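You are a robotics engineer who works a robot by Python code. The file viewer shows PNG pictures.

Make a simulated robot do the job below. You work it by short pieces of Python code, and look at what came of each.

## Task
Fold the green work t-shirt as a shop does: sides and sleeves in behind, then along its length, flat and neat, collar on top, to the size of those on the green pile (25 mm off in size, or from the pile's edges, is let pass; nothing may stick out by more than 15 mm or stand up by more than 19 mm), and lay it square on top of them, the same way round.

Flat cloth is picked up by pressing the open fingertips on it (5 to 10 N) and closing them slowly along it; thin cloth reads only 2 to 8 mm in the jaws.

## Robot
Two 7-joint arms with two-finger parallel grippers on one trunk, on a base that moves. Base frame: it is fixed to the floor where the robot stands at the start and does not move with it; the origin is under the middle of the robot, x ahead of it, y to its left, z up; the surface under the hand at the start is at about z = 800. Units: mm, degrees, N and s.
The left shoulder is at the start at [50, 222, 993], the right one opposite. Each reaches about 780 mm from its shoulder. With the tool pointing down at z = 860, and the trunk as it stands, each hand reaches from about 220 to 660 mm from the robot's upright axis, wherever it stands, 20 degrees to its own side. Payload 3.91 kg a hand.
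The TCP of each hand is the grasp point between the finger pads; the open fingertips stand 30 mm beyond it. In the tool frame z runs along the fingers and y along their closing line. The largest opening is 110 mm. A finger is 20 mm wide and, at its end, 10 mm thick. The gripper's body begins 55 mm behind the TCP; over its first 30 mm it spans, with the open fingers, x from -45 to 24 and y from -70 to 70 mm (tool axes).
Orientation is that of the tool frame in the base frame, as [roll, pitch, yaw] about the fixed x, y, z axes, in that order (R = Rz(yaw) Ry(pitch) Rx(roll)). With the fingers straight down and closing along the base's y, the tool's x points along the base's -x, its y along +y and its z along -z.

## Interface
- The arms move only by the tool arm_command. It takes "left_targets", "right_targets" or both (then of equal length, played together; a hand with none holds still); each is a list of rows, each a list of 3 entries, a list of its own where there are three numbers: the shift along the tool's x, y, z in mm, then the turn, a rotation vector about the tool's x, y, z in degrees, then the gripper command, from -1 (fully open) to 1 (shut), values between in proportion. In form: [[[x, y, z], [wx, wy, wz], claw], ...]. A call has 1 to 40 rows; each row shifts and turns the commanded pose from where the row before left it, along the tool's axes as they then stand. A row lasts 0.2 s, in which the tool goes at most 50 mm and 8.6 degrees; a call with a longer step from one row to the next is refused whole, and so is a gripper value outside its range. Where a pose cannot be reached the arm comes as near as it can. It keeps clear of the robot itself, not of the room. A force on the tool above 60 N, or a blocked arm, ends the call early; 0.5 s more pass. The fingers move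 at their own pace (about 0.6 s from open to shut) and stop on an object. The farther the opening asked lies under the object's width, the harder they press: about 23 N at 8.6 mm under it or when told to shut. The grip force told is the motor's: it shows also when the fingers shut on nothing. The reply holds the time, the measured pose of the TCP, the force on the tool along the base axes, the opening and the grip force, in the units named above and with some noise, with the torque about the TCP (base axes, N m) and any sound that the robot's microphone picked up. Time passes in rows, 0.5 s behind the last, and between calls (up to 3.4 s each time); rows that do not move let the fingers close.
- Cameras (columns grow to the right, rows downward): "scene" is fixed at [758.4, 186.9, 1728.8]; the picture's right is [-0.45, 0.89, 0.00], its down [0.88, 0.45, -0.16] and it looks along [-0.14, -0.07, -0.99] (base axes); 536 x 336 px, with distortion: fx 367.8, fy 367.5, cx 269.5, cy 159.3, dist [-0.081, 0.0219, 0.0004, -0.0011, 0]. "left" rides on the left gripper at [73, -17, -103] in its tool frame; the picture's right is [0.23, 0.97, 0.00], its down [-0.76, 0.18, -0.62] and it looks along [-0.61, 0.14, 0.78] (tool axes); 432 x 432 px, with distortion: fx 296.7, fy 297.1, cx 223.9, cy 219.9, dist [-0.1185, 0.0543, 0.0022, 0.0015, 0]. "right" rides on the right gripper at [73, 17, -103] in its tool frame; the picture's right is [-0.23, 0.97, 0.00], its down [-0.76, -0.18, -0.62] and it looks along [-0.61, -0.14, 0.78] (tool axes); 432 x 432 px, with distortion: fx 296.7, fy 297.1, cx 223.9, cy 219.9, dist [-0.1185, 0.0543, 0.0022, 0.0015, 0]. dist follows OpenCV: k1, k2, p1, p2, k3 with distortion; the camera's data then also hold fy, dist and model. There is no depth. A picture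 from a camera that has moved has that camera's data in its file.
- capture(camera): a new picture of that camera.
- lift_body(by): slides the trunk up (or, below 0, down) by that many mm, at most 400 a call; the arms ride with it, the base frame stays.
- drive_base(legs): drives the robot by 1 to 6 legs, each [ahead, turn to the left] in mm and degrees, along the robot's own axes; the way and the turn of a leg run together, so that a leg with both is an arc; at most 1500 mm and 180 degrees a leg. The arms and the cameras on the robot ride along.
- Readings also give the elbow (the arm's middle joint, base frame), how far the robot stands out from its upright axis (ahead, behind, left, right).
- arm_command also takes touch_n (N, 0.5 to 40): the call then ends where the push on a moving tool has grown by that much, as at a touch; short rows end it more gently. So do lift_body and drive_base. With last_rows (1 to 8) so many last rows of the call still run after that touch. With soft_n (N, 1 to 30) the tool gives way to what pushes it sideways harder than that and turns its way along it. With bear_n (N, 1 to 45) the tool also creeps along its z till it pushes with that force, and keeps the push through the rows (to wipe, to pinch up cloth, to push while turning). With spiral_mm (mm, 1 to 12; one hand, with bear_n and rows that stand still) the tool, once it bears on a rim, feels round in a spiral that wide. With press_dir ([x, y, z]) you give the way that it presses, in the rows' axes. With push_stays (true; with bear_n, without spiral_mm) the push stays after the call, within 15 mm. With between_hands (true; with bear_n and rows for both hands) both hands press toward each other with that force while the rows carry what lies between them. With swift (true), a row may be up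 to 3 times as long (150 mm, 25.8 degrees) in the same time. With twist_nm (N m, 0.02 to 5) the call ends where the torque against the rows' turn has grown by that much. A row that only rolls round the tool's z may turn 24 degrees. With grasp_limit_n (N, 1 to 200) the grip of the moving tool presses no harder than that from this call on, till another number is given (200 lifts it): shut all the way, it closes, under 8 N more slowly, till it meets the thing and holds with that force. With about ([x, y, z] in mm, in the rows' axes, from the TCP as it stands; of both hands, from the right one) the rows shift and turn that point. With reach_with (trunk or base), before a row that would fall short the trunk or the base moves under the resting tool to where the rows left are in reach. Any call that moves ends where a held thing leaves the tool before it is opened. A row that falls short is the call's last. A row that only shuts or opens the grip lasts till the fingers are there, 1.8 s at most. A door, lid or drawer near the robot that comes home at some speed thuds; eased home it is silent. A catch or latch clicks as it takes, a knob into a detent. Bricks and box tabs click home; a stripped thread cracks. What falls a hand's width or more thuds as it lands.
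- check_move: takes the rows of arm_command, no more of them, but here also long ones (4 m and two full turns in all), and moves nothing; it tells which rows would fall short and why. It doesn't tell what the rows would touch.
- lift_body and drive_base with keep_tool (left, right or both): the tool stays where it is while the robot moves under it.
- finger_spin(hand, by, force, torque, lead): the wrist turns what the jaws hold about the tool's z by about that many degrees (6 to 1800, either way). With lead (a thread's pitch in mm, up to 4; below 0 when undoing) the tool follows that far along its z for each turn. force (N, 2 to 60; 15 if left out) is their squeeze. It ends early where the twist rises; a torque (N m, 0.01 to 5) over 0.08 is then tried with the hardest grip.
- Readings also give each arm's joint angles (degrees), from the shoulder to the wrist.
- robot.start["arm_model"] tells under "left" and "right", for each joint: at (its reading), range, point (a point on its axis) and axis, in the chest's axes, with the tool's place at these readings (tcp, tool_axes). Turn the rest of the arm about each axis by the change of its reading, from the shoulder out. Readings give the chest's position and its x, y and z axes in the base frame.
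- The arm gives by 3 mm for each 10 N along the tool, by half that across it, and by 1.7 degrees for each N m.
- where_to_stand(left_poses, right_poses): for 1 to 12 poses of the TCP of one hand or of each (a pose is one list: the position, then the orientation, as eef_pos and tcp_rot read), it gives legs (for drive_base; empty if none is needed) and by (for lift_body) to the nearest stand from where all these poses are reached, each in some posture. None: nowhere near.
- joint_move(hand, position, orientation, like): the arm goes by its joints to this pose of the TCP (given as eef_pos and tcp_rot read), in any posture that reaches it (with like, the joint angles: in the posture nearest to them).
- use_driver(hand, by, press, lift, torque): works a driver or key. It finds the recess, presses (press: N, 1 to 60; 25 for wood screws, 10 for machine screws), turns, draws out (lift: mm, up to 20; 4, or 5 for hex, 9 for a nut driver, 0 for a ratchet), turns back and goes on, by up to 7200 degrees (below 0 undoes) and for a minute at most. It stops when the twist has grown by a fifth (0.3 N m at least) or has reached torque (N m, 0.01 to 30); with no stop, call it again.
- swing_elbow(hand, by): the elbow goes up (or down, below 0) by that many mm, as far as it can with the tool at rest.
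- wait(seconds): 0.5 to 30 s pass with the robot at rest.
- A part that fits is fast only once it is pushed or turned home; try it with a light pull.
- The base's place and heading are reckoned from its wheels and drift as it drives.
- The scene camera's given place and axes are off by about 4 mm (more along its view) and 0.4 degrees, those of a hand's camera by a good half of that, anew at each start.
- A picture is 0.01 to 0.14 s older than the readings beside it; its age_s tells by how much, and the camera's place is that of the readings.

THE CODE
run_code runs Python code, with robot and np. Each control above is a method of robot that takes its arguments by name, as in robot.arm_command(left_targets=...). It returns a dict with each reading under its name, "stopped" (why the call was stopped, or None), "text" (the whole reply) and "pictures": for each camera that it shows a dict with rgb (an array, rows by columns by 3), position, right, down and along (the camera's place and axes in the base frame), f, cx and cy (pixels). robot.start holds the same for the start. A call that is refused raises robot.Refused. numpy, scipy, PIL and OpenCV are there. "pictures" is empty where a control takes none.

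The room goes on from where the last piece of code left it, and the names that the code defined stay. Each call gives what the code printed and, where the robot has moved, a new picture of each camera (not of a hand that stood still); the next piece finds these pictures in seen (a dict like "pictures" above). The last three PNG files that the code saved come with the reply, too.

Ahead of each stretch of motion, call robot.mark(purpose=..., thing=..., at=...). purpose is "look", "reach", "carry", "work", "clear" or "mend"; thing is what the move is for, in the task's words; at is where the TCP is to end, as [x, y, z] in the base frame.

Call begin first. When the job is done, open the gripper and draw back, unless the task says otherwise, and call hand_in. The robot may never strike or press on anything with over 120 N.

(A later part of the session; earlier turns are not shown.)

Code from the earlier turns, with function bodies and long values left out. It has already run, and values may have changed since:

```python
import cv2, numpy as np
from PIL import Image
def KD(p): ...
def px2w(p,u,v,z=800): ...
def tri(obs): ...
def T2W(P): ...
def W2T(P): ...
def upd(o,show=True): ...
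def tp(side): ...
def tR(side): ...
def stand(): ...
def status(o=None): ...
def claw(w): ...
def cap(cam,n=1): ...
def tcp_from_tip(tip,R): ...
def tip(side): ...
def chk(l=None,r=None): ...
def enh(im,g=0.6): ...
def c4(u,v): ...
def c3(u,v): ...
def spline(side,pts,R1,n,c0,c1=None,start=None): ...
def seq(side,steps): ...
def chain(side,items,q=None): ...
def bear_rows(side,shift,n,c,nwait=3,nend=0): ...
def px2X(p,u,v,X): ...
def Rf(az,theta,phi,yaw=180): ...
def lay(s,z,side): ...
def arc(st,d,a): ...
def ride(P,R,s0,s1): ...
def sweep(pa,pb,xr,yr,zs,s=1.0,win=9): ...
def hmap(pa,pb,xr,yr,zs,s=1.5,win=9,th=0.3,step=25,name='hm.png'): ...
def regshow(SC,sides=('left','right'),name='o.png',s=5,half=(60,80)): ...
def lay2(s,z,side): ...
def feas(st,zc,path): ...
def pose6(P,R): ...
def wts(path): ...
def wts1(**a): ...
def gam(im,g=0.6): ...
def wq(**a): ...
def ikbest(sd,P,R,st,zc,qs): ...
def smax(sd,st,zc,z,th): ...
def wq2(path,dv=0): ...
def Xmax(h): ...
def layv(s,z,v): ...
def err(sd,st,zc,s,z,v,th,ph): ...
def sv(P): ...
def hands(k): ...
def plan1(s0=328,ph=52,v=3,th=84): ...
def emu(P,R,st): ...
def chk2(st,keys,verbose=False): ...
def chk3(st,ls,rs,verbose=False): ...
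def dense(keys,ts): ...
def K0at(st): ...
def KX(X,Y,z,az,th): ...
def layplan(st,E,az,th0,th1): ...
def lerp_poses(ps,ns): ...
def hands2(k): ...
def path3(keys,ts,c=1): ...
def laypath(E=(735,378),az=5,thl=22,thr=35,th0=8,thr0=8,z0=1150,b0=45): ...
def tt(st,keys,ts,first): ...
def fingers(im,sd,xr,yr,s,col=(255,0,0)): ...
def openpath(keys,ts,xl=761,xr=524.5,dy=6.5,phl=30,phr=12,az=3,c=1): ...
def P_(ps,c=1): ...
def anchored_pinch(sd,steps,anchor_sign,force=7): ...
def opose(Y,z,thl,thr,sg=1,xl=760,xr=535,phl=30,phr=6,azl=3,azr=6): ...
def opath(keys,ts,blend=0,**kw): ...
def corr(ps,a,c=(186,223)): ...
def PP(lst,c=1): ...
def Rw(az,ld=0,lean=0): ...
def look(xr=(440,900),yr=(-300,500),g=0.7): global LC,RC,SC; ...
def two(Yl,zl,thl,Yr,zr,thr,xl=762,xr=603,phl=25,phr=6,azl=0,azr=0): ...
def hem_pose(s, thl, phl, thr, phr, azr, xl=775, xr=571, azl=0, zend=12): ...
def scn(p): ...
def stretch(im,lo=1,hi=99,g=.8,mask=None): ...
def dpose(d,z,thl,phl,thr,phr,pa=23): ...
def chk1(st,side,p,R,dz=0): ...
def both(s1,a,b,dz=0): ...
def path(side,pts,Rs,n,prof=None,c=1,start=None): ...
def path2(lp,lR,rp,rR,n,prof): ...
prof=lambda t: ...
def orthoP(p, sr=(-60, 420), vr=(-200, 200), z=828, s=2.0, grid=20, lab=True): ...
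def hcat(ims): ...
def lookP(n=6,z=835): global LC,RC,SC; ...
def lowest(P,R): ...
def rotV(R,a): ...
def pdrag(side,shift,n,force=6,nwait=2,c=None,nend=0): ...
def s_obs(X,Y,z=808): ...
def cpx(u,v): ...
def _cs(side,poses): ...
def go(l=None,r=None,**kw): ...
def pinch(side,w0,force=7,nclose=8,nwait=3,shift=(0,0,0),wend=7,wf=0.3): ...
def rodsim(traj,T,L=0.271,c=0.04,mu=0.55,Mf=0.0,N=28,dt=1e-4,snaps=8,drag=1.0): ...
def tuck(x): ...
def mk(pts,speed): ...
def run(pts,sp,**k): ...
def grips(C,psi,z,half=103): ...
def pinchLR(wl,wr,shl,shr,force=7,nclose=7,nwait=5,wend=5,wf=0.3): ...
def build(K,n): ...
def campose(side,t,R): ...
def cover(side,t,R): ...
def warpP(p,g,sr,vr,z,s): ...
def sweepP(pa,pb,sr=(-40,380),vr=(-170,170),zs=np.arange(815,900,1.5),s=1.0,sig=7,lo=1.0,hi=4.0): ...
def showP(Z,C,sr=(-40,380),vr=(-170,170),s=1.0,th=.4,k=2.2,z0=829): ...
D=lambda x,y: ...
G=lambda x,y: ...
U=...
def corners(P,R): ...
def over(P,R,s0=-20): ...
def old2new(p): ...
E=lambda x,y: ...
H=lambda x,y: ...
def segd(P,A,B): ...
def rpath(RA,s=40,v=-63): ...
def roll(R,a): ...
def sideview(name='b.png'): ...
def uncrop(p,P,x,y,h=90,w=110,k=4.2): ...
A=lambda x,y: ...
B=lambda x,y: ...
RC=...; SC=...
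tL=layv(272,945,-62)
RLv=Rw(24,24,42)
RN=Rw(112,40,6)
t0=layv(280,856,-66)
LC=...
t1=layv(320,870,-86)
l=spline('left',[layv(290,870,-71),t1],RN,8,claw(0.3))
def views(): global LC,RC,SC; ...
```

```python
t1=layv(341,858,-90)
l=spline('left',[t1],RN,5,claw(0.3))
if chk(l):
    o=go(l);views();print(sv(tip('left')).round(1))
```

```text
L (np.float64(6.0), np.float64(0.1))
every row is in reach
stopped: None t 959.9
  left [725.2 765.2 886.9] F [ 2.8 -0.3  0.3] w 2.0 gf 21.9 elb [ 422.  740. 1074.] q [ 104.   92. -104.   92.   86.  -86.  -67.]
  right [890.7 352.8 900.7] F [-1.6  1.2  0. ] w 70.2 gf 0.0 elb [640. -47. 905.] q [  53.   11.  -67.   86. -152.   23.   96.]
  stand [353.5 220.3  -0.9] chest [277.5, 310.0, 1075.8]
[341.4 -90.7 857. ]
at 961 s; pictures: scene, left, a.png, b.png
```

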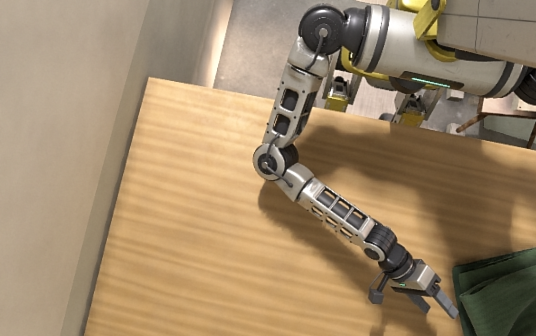

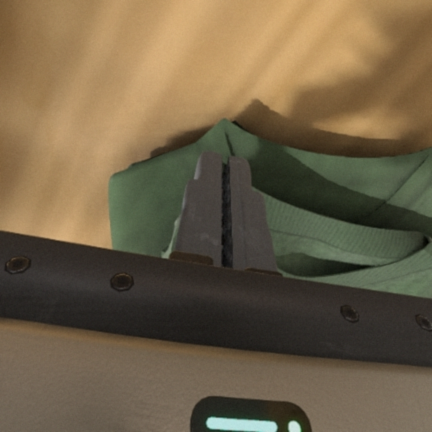

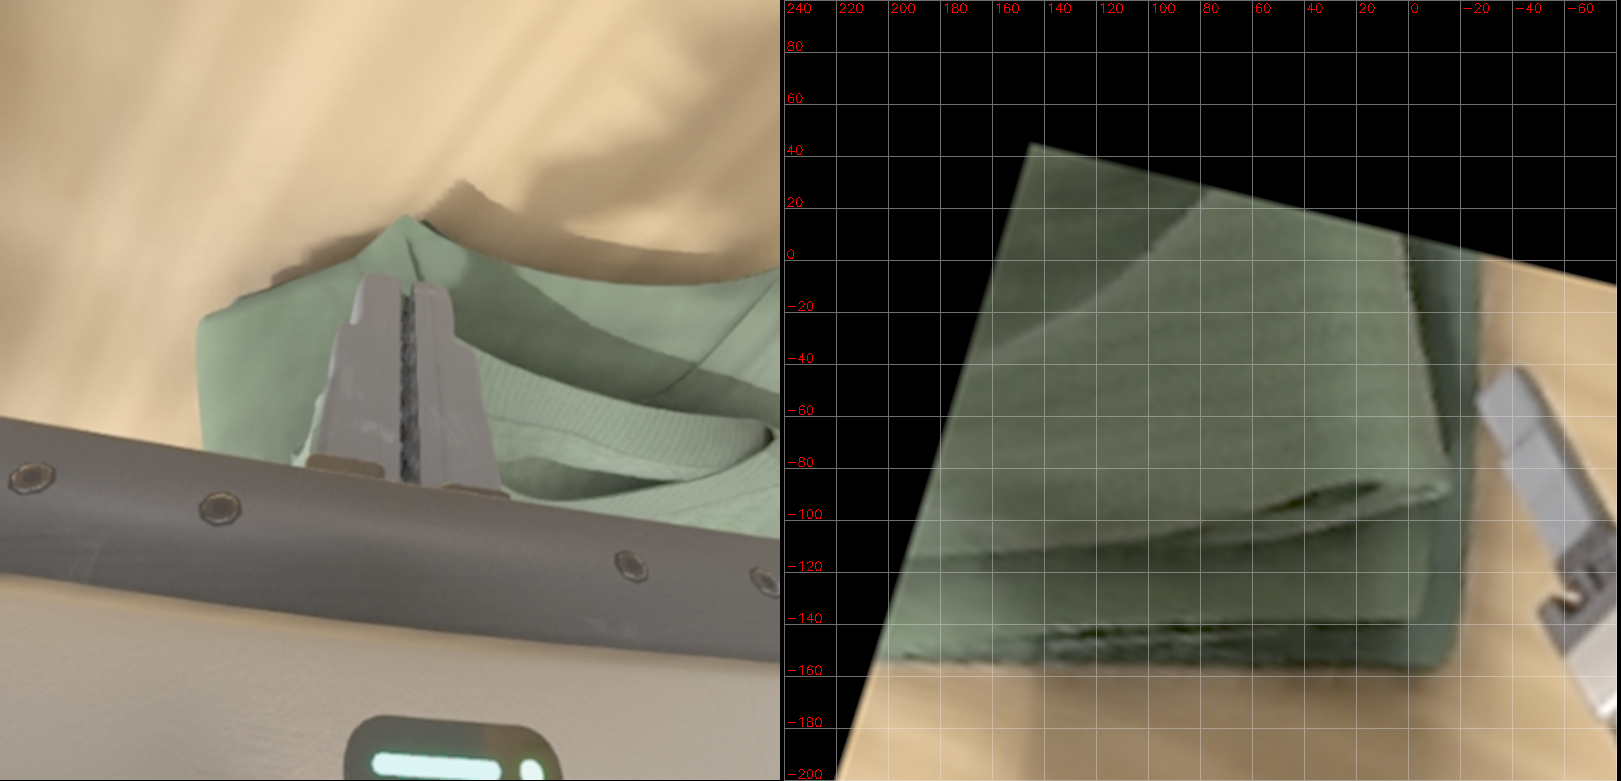

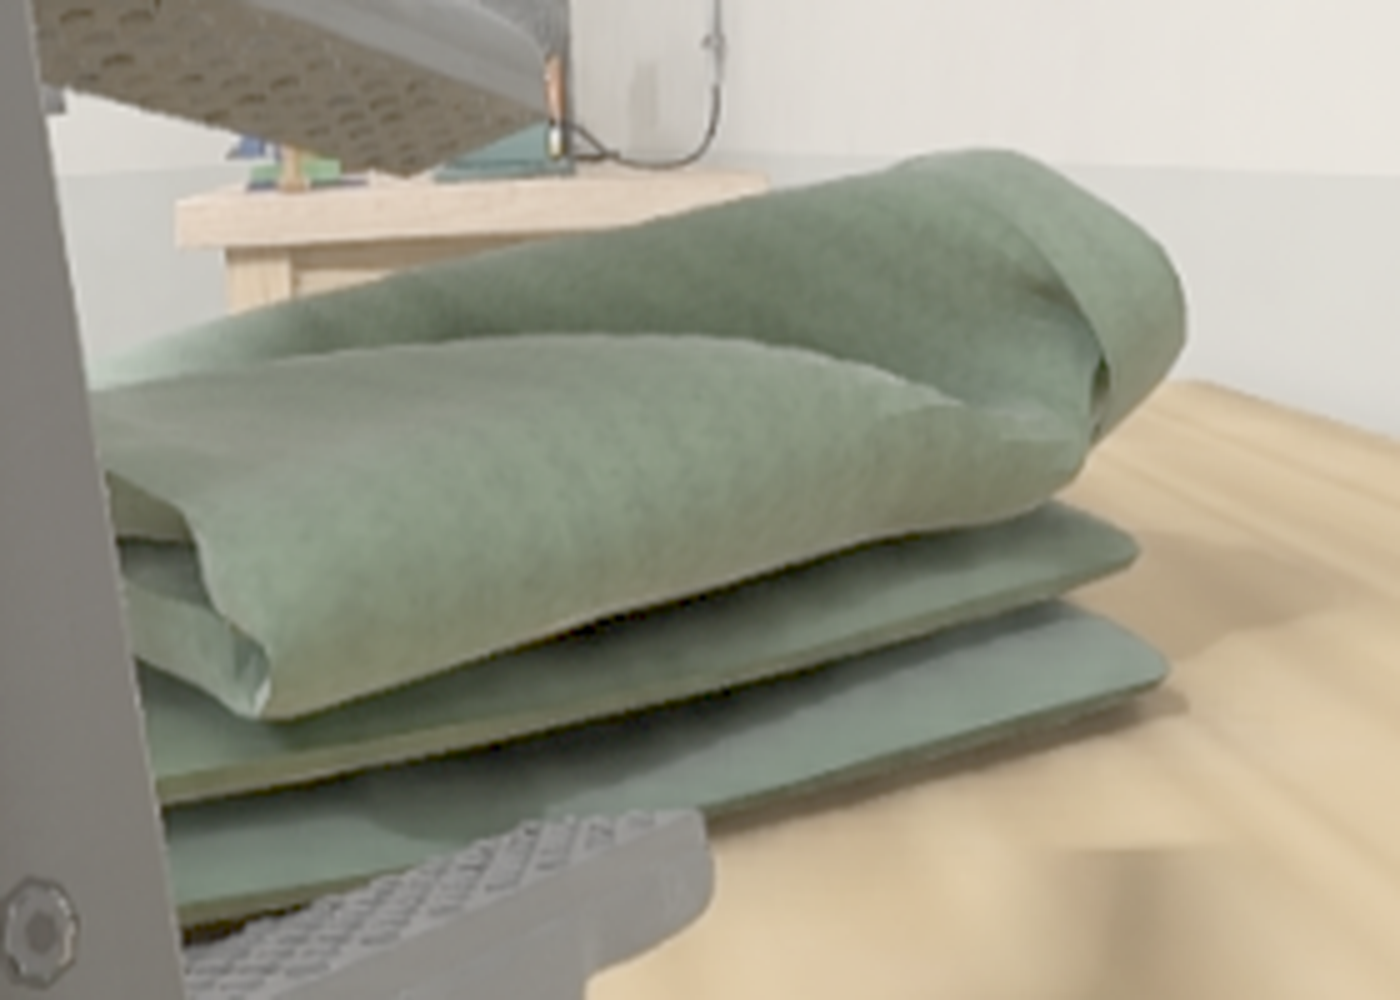

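```python
RC8=RC;SC8=SC
RQ=Rw(30,32,58);tQ=layv(-12,880,-135)
r=spline('right',[layv(-55,897,-125),tQ],RQ,12,claw(70),claw(34))
print([over(p,R) for p,R,c in r])
if chk(None,r):
    robot.mark(purpose='reach',thing='near fold corner of the t-shirt',at=T2W(tcp_from_tip(layv(-2,858,-72),RQ)).tolist())
    o=upd(robot.swing_elbow(hand='right',by=70))
    r=spline('right',[layv(-55,897,-125),tQ],RQ,12,claw(70),claw(34))
    o=go(None,r);RC=cap('right',12);RC9=RC
    Image.fromarray(gam(RC['rgb'][0:290],.5)).resize((1512,1015),Image.LANCZOS).save('a.png')
    print(sv(tip('right')).round(1),sv(W2T(RC['position'])).round())
```

```text
[(None, 836), (None, 840), (None, 845), (None, 850), (None, 856), (None, 862), (None, 867), (None, 872), (None, 876), (None, 880), (None, 883), (None, 885)]
R (np.float64(10.7), np.float64(6.69))
every row is in reach
stopped: None t 965.2
  left [725.5 764.9 887.5] F [2.1 0.  0.2] w 2.0 gf 22.4 elb [ 422.  740. 1072.] q [ 104.   92. -103.   92.   86.  -87.  -67.]
  right [890.6 352.9 901. ] F [-4.3 -0.2 -1.2] w 70.2 gf 0.1 elb [660. -59. 940.] q [  62.   14.  -79.   86. -164.   20.  120.]
  stand [353.4 220.4  -0.9] chest [277.5, 310.0, 1074.0]
stopped: None t 967.9
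  left [725.4 764.9 887.2] F [2.3 0.4 0.1] w 2.0 gf 22.3 elb [ 422.  740. 1072.] q [ 104.   92. -103.   92.   86.  -87.  -67.]
  right [803.8 410.8 895.7] F [-3.3  2.4  0.1] w 34.3 gf 0.1 elb [ 692.   41. 1030.] q [  82.   -5.  -97.   93. -156.   67.   85.]
  stand [353.4 220.4  -0.9] chest [277.5, 310.1, 1074.0]
[ -12.6 -135.   879.7] [ -43. -205. 1012.]
at 968 s; pictures: scene, right, a.png
```

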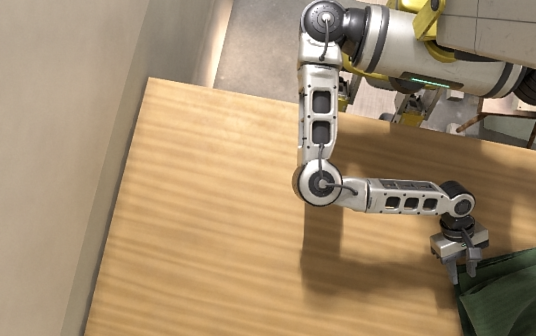

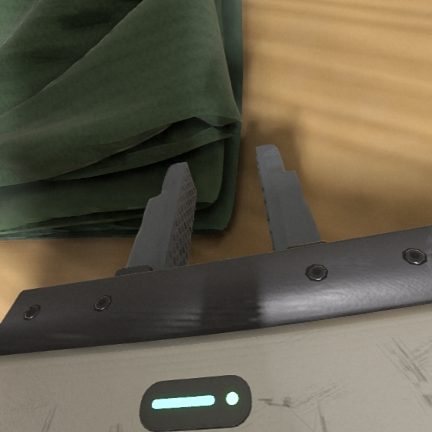

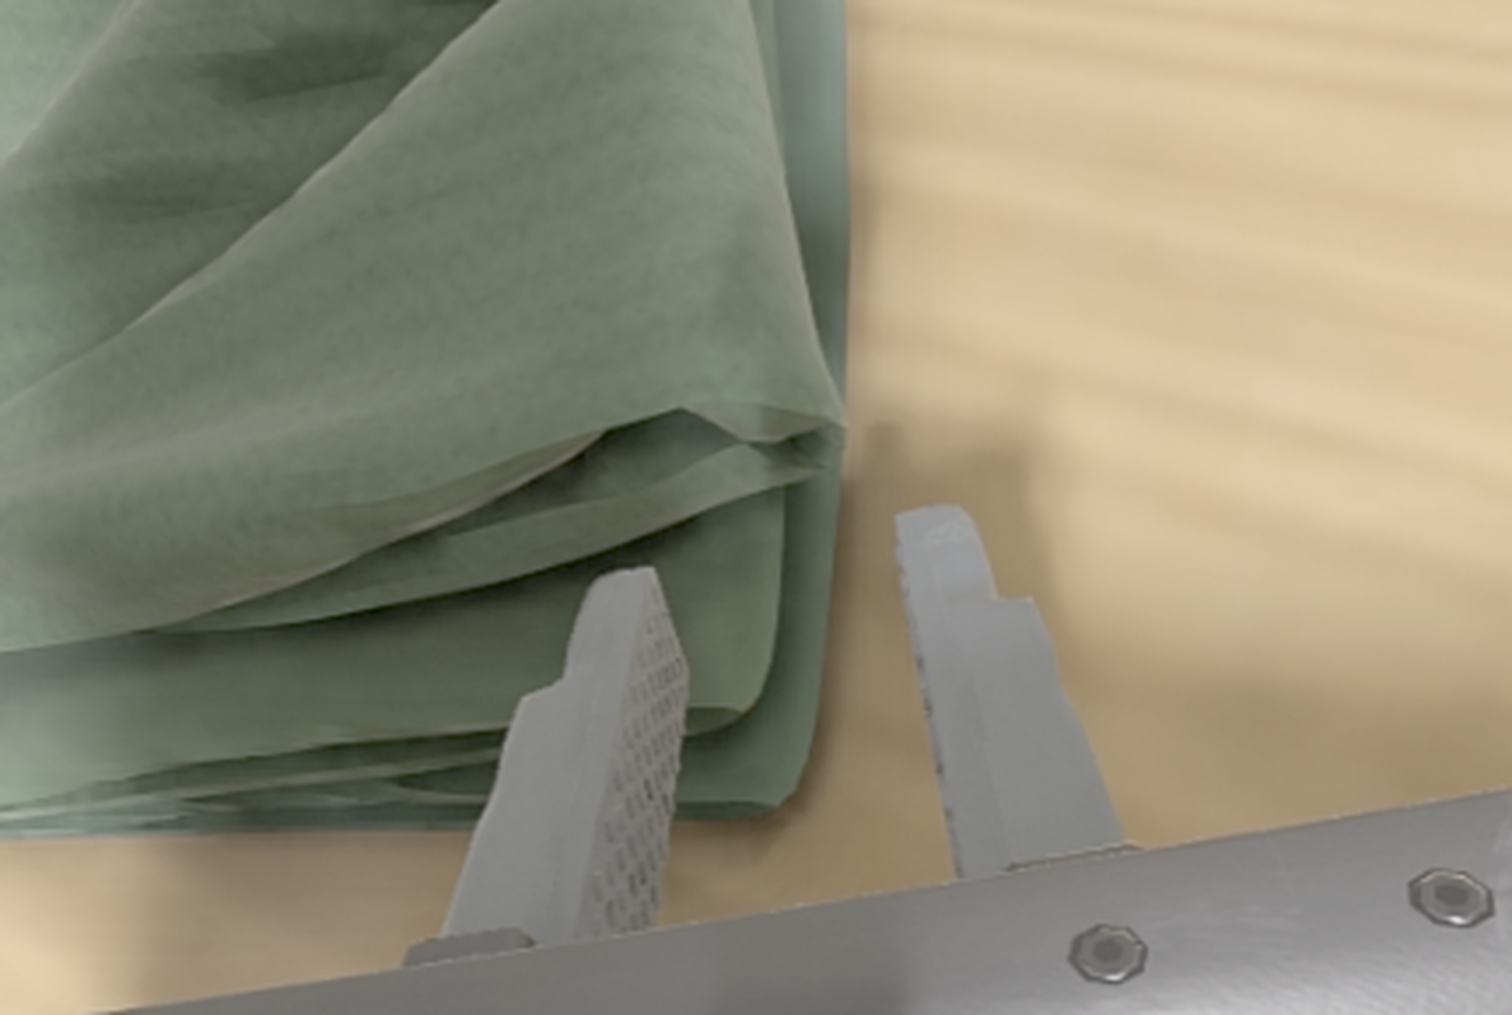

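```python
A=lambda x,y:(RC8,130+(y+.5)/5-.5,279-((x+.5)/5-.5));B=lambda x,y:(RC9,(x+.5)/3.5-.5,(y+.5)/3.5-.5)
for nm,o in {'top':[A(187,512),B(683,405)],'mid':[A(215,605),B(770,440)],'nose':[A(270,660),B(845,428)],'bottom':[A(258,716),B(825,467)],'top2':[A(108,472),B(603,430)]}.items():
    P,e=tri(o);print(nm,sv(W2T(P)).round(),np.round(e,1))
```

```text
top [  9. -89. 872.] [0.4 0.4]
mid [ -4. -90. 859.] [0.7 0.7]
nose [-16. -85. 853.] [0.4 0.4]
bottom [-11. -86. 843.] [0.3 0.3]
top2 [ 20. -99. 878.] [0.5 0.5]
at 968 s; pictures: none, as the robot has not moved
```

```python
RQ=Rw(32,33,58);t0=layv(-5,854,-70)
r=seq('right',[(layv(-10,863,-100),RQ,3,30),(t0,RQ,3,30),(t0,RQ,5,0.3),(t0,RQ,2,0.3)])
print(over(*r[-1][:2]))
if chk(None,r):
    o=go(None,r);RC=cap('right',8)
    Image.fromarray(gam(RC['rgb'][0:290],.5)).resize((1512,1015),Image.LANCZOS).save('a.png')
    print(sv(tip('right')).round(1))
```

```text
(919, 860)
R (np.float64(13.0), np.float64(0.68))
every row is in reach
stopped: None t 972.4
  left [725.4 764.9 887.3] F [2.2 0.5 0. ] w 2.0 gf 22.2 elb [ 422.  740. 1072.] q [ 104.   92. -103.   92.   86.  -87.  -67.]
  right [860.2 443.  870.6] F [-5.   2.   2.3] w 3.9 gf 22.9 elb [ 683.   74. 1023.] q [  80.  -12. -100.   73. -154.   53.   78.]
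  stand [353.5 220.3  -0.9] chest [277.5, 310.1, 1074.1]
[ -4.4 -70.5 854.7]
at 973 s; pictures: scene, right, a.png
```

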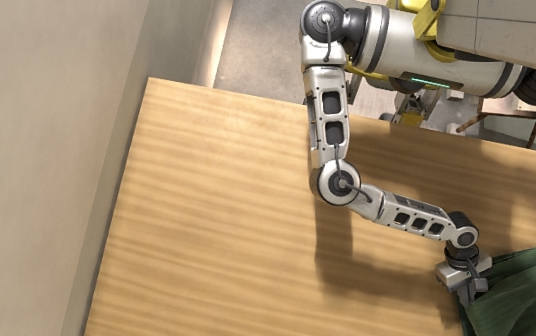

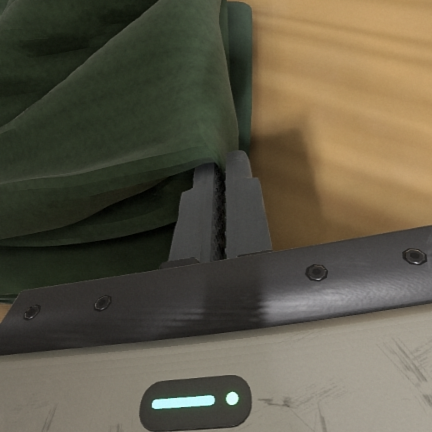

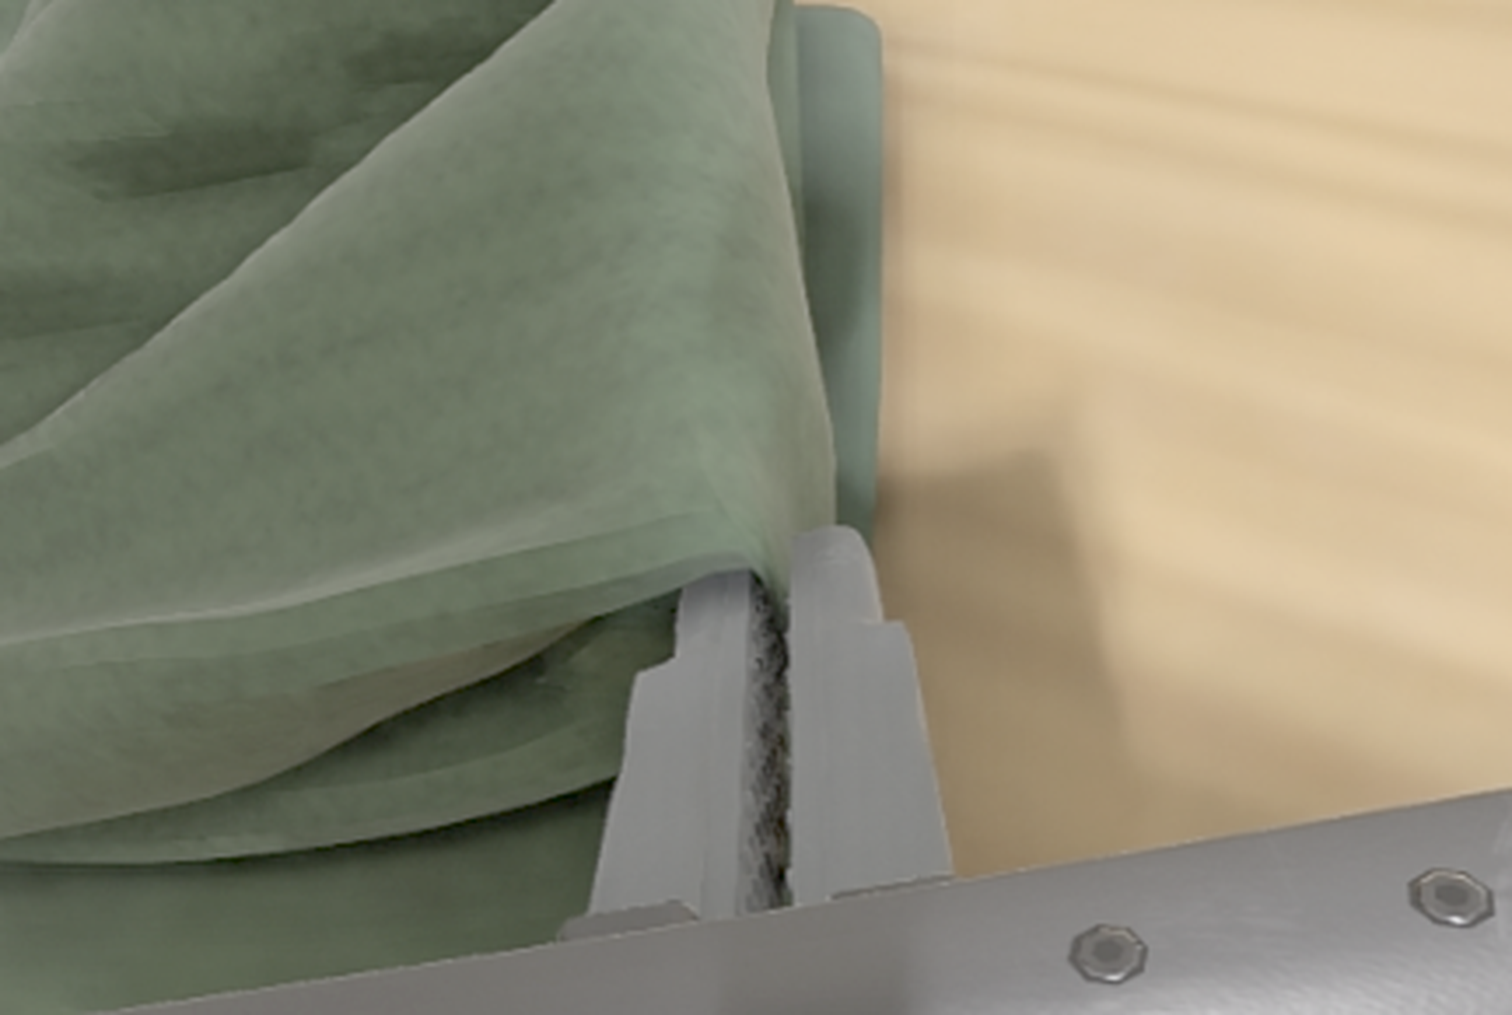

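```python
RQ=Rw(25,28,58);t1=layv(1,857,-123)
r=spline('right',[layv(-1,860,-97),t1],RQ,9,claw(0.3))
l=spline('left',[layv(345,857,-90)],RN,9,claw(0.3))
if chk(l,r):
    robot.mark(purpose='work',thing='fold end of the t-shirt',at=T2W(tcp_from_tip(t1,RQ)).tolist())
    o=go(l,r);LC=cap('left',6);RC=cap('right',8);SC=cap('scene',8)
    Image.fromarray(np.hstack([gam(LC['rgb'],.55),gam(RC['rgb'],.5)])).resize((1728,864),Image.LANCZOS).save('a.png')
    Image.fromarray(gam(orthoP(scn(SC),sr=(-80,240),vr=(-200,100),z=845,s=2.6),.6)).save('b.png')
    print(sv(tip('left')).round(1),sv(tip('right')).round(1))
```

```text
L (np.float64(0.5), np.float64(0.05))
R (np.float64(7.1), np.float64(0.85))
every row is in reach
stopped: None t 978.3
  left [724.  768.8 887.2] F [ 2.2  0.5 -1.4] w 2.0 gf 22.8 elb [ 422.  740. 1072.] q [ 104.   92. -103.   92.   85.  -87.  -67.]
  right [808.7 429.8 872.5] F [-3.7  2.  -0.4] w 3.5 gf 23.0 elb [ 683.   68. 1014.] q [  78.  -11.  -99.   86. -159.   68.   88.]
  stand [353.5 220.3  -0.9] chest [277.5, 310.2, 1074.1]
[345.5 -90.2 857.4] [   1.5 -122.8  856.5]
at 979 s; pictures: scene, right, left, a.png, b.png
```

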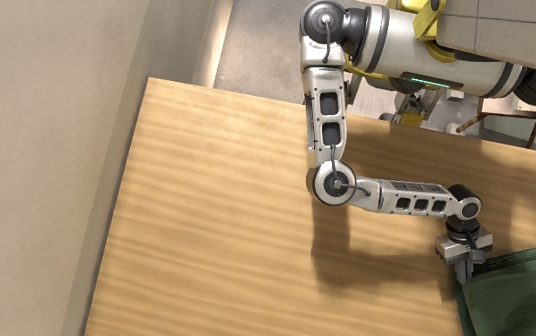

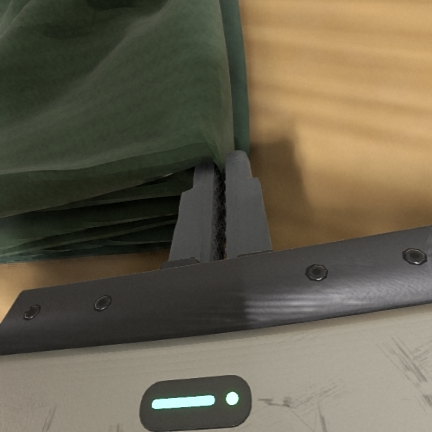

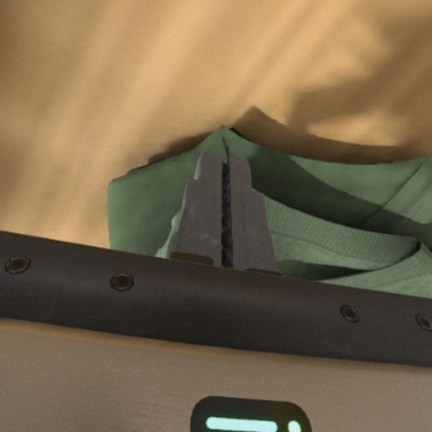

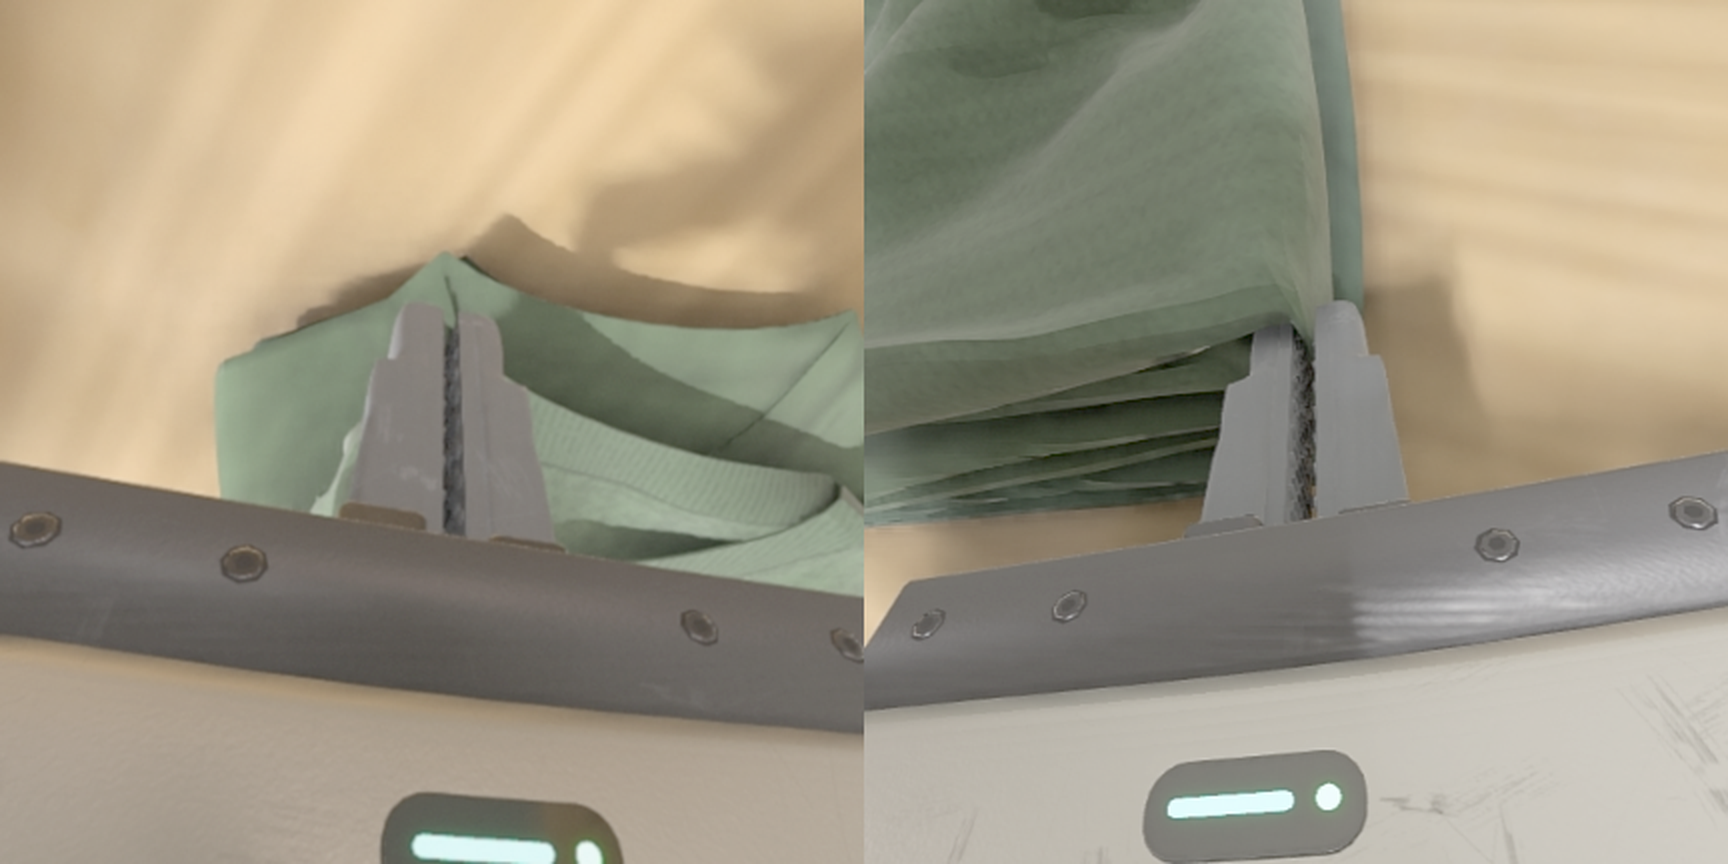

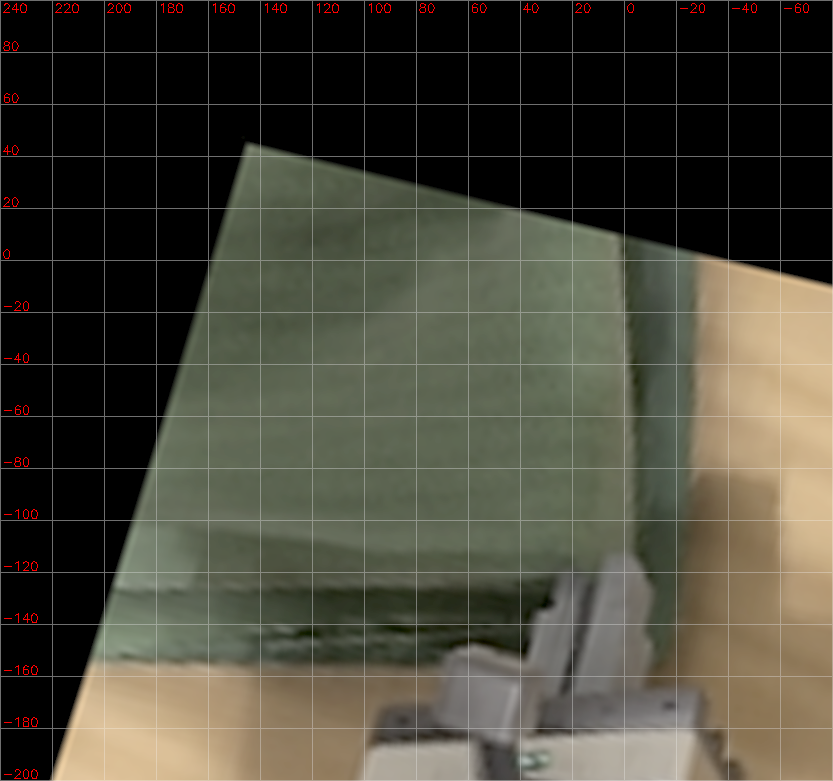

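```python
status()
```

```text
  left [724.  768.8 887.2] F [ 2.2  0.5 -1.4] w 2.0 gf 22.8 elb [ 422.  740. 1072.] q [ 104.   92. -103.   92.   85.  -87.  -67.]
  right [808.7 429.8 872.5] F [-3.7  2.  -0.4] w 3.5 gf 23.0 elb [ 683.   68. 1014.] q [  78.  -11.  -99.   86. -159.   68.   88.]
  stand [353.5 220.3  -0.9] chest [277.5, 310.2, 1074.1]
at 979 s; pictures: none, as the robot has not moved
```

```python
SC=cap('scene',10);LC=cap('left',8);RC=cap('right',8)
Image.fromarray(np.hstack([gam(LC['rgb'],.6),gam(RC['rgb'],.55)])).resize((1728,864),Image.LANCZOS).save('b.png')
Image.fromarray(gam(SC['rgb'],.6)).resize((1608,1008),Image.LANCZOS).save('a.png')
Image.fromarray(gam(orthoP(scn(SC),sr=(-80,400),vr=(-200,200),z=855,s=2.4),.6)).save('c.png')
```

```text
at 983 s; pictures: b.png, a.png, c.png
```

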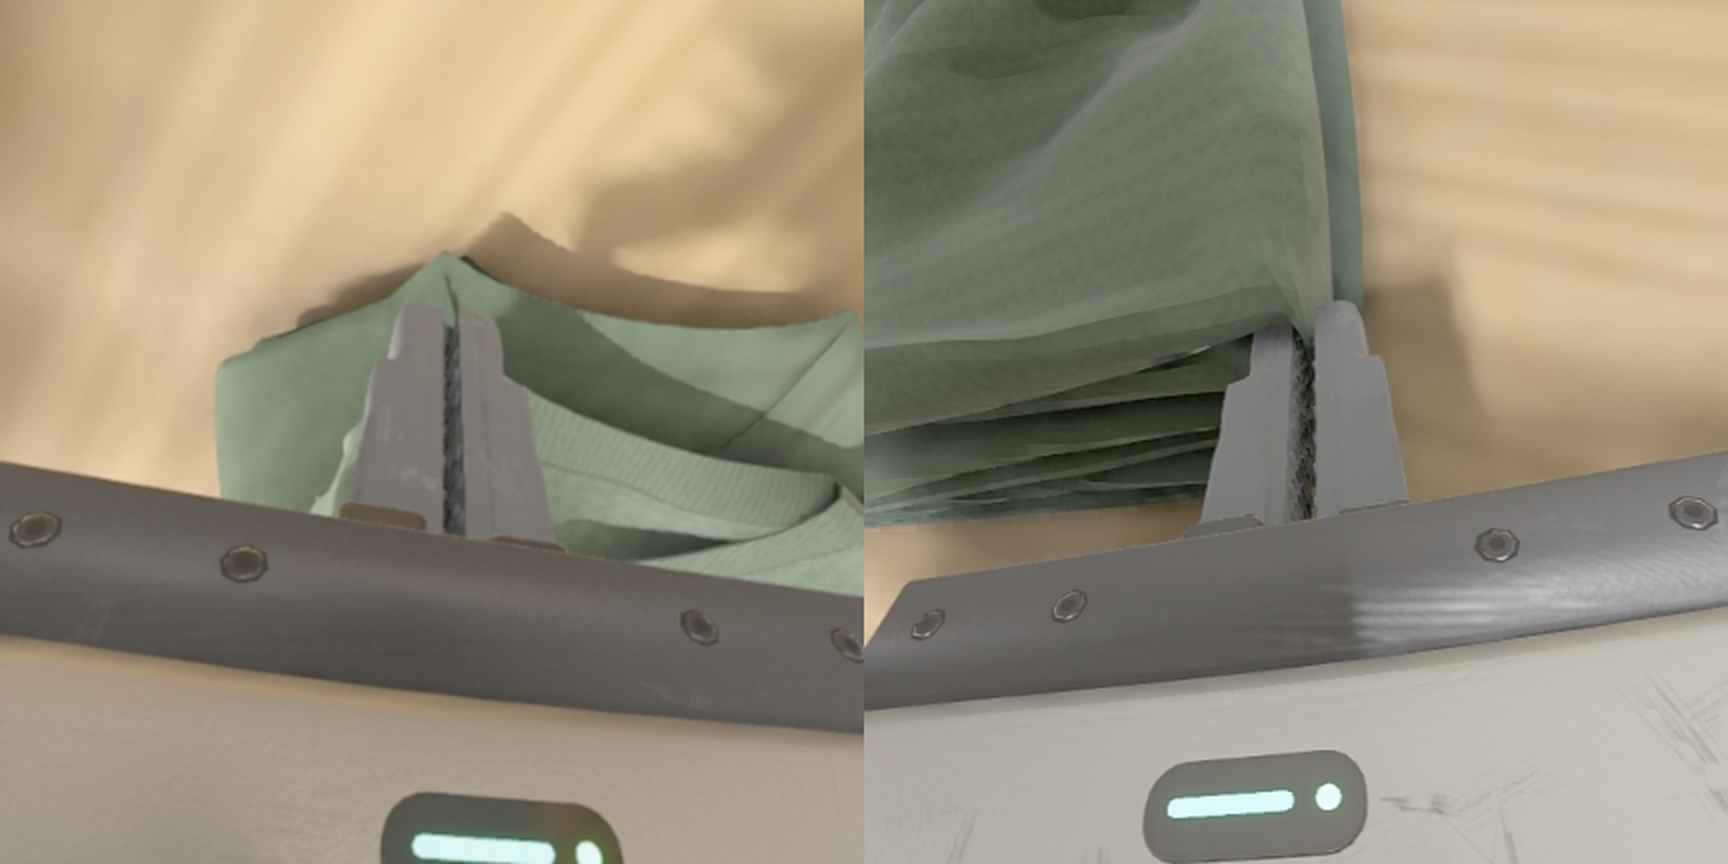

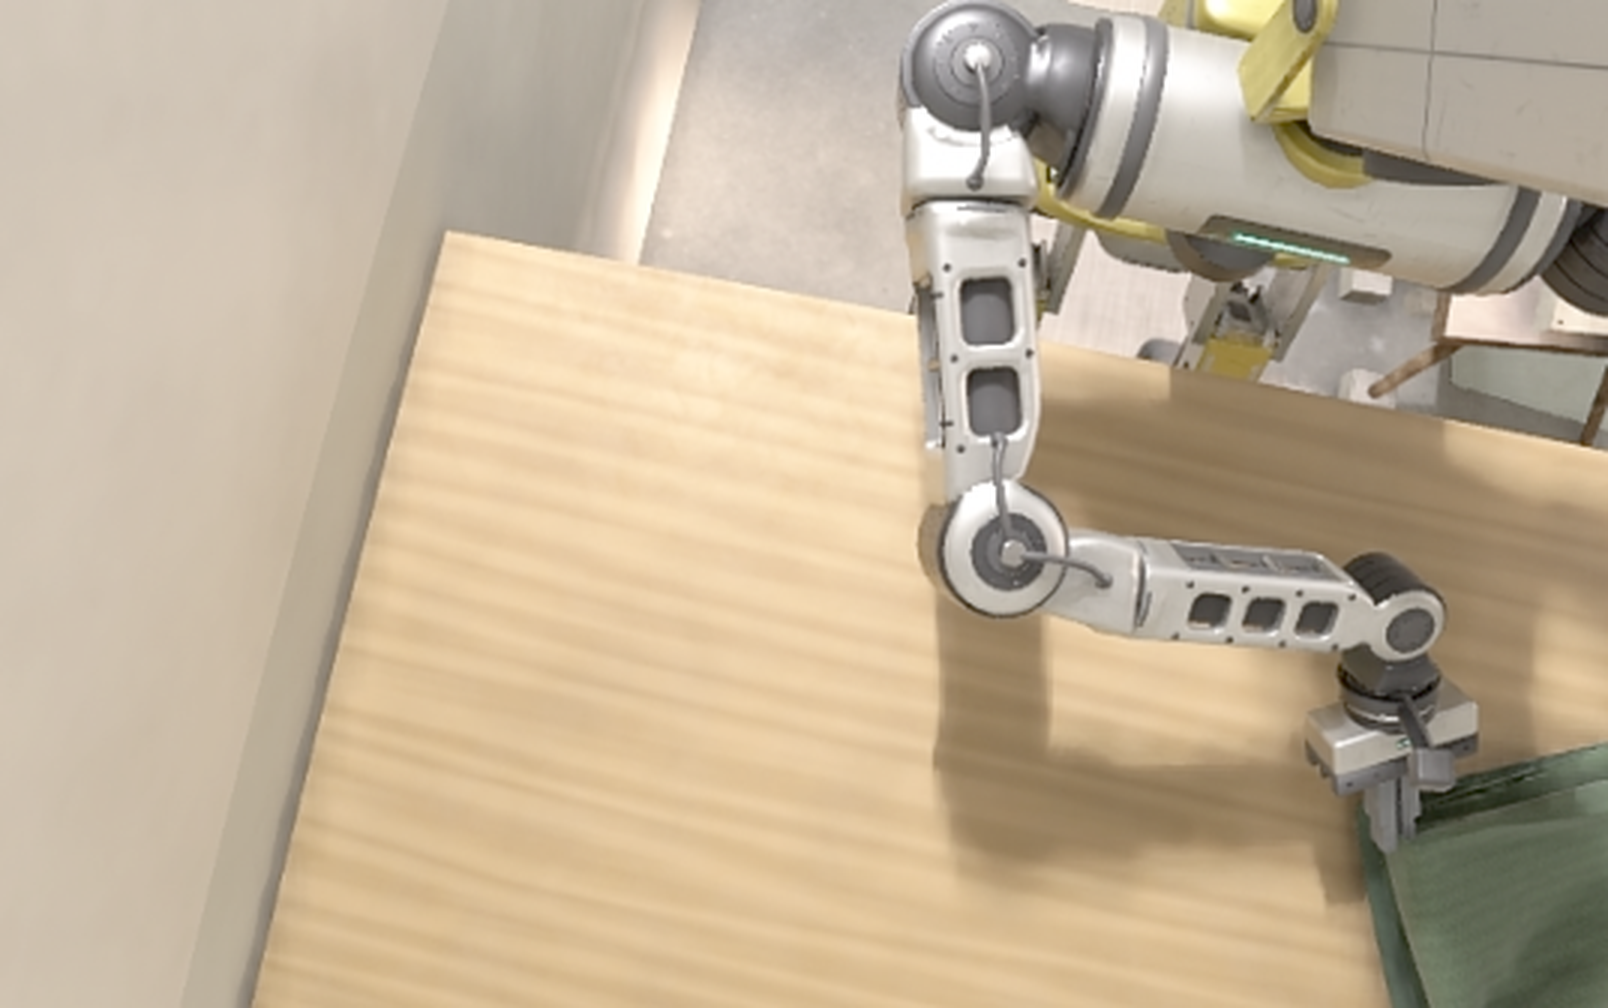

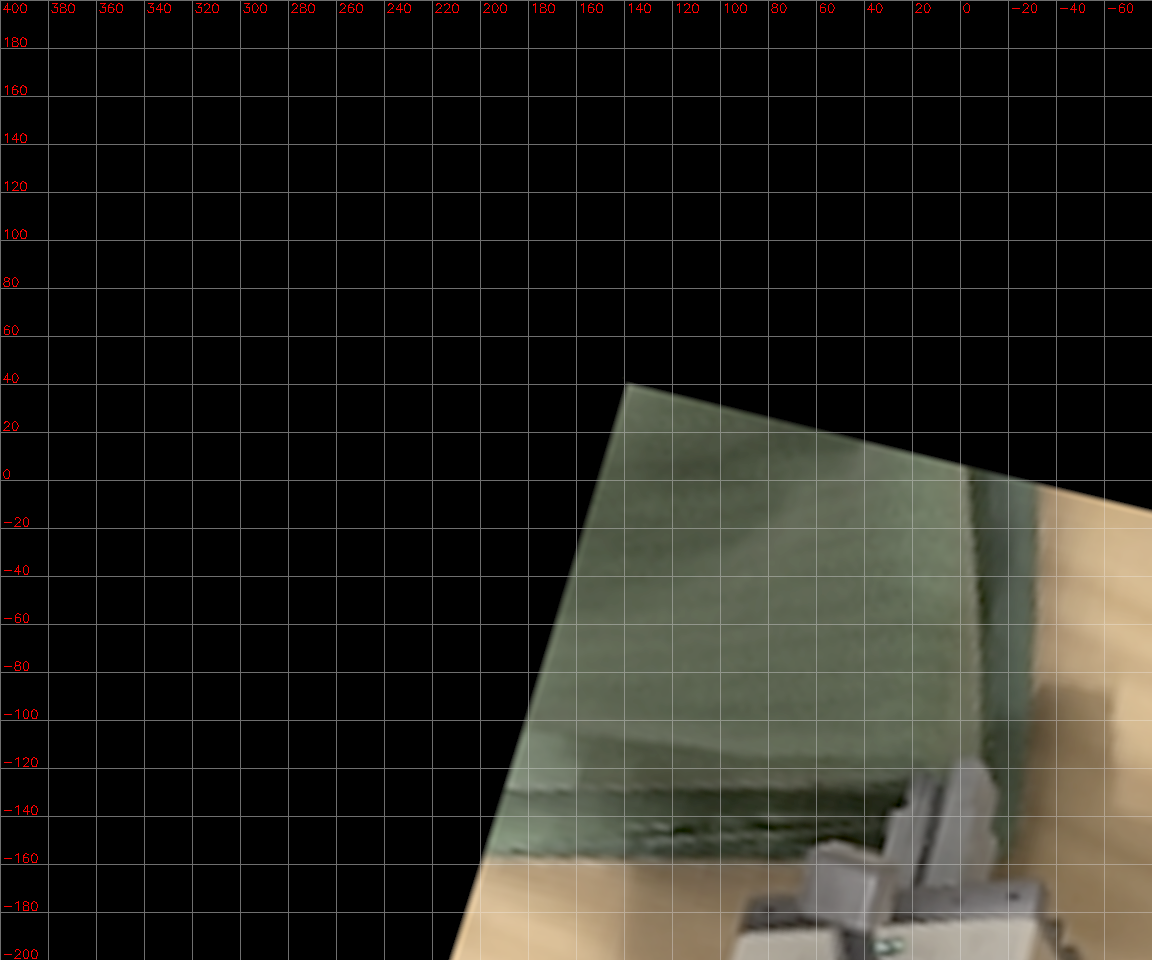

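```python
PTS={'nn':(345,-90),'nf':(312,52),'nf_t':(360,52),'sf':(300,125),'mid':(260,0)}
for (s,v,z,R) in [(290,35,915,Rw(112,23,22)),(290,35,915,Rw(112,23,28)),(280,25,930,Rw(112,23,24)),(270,20,950,Rw(112,23,24)),(300,50,856,Rw(112,23,24)),(345,50,858,Rw(112,23,24)),(345,50,858,Rw(112,23,30)),(345,50,858,Rw(112,40,28))]:
    t=layv(s,z,v);print((s,v,z),chk1(stand(),'left',t,R),over(tcp_from_tip(t,R),R));cover('left',t,R)
print(px2w(LC,419,243,862), sv(W2T(px2w(LC,419,243,862))), sv(W2T(px2w(LC,419,243,870))))
```

```text
(290, 35, 915) (0, '') (967, 967)
left cam [ 363.  -30. 1033.] {'nn': (-101, -39), 'nf': (215, 87), 'nf_t': (231, 5), 'sf': (297, 112), 'mid': (132, 156)}
(290, 35, 915) (0, '') (957, 957)
left cam [ 363.  -42. 1026.] {'nn': (-159, -56), 'nf': (204, 85), 'nf_t': (219, 2), 'sf': (283, 107), 'mid': (122, 159)}
(280, 25, 930) (0, '') (979, 979)
left cam [ 353.  -44. 1046.] {'nn': (-78, -68), 'nf': (219, 66), 'nf_t': (235, -13), 'sf': (296, 93), 'mid': (140, 134)}
(270, 20, 950) (0, '') (999, 999)
left cam [ 343.  -49. 1066.] {'nn': (-61, -96), 'nf': (218, 46), 'nf_t': (233, -32), 'sf': (291, 74), 'mid': (142, 111)}
(300, 50, 856) (0, '') (905, 905)
left cam [373. -19. 972.] {'nn': (-10000, -10000), 'nf': (224, 139), 'nf_t': (247, 39), 'sf': (319, 159), 'mid': (120, 226)}
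(345, 50, 858) (0, '') (907, 907)
left cam [418. -19. 974.] {'nn': (-149, 166), 'nf': (207, 206), 'nf_t': (223, 132), 'sf': (294, 210), 'mid': (120, 276)}
(345, 50, 858) (0, '') (896, 896)
left cam [418. -31. 966.] {'nn': (-181, 190), 'nf': (205, 206), 'nf_t': (221, 132), 'sf': (286, 204), 'mid': (120, 283)}
(345, 50, 858) (0, '') (895, 895)
left cam [399. -27. 979.] {'nn': (-171, 169), 'nf': (207, 213), 'nf_t': (221, 134), 'sf': (292, 217), 'mid': (119, 294)}
[ 610.66208466 1011.05507121  862.        ] [316.86885832  52.2030438  862.        ] [322.7796981   41.63378953 870.        ]
at 983 s; pictures: scene
```

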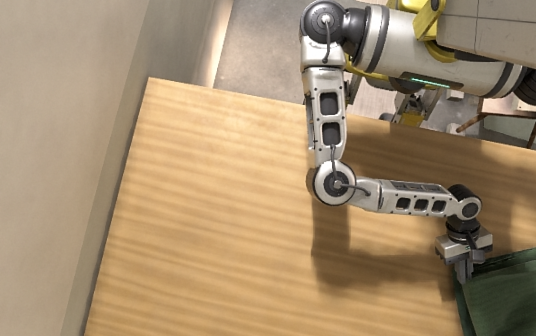

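```python
t0,R0=tip('left'),tR('left')
R1=Rw(112,23,24);t1=layv(288,42,0)*0+layv(288,905,42)
robot.mark(purpose='reach',thing='far neck tip of the green t-shirt',at=T2W(tcp_from_tip(t1,R1)).tolist())
pl=[(tp('left'),R0,claw(22)),(tp('left')+[0,0,3],R0,claw(28))]
pl+=spline('left',[layv(343,885,-86),layv(318,912,-30),t1],R1,8,claw(28),claw(30),start=(t0+[0,0,3],R0))
if chk(pl): o=go(pl);status(o)
LP=LC
LC=cap('left',8);RC=cap('right',8)
Image.fromarray(np.hstack([gam(LC['rgb'],.7),gam(RC['rgb'],.55)])).resize((1728,864),Image.LANCZOS).save('b.png')
Image.fromarray(gam(orthoP(LC,sr=(200,400),vr=(-120,180),z=860,s=3.2),.7)).save('c.png')
```

```text
L (np.float64(26.8), np.float64(2.76))
every row is in reach
stopped: None t 985.5
  left [859.1 764.5 932.8] F [ 0.9  0.5 -0.3] w 31.2 gf 0.1 elb [ 499.  725. 1096.] q [ 107.   76. -106.   78.   83.  -70.  -65.]
  right [809.2 429.7 872.6] F [-2.3  1.6  1.7] w 3.5 gf 23.2 elb [ 683.   68. 1014.] q [  78.  -11.  -99.   86. -159.   68.   88.]
  stand [353.5 220.3  -0.9] chest [277.5, 310.1, 1074.1]
stopped: None t 985.5
  left [859.1 764.5 932.8] F [ 0.9  0.5 -0.3] w 31.2 gf 0.1 elb [ 499.  725. 1096.] q [ 107.   76. -106.   78.   83.  -70.  -65.]
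  right [809.2 429.7 872.6] F [-2.3  1.6  1.7] w 3.5 gf 23.2 elb [ 683.   68. 1014.] q [  78.  -11.  -99.   86. -159.   68.   88.]
  stand [353.5 220.3  -0.9] chest [277.5, 310.1, 1074.1]
at 986 s; pictures: scene, left, b.png, c.png
```

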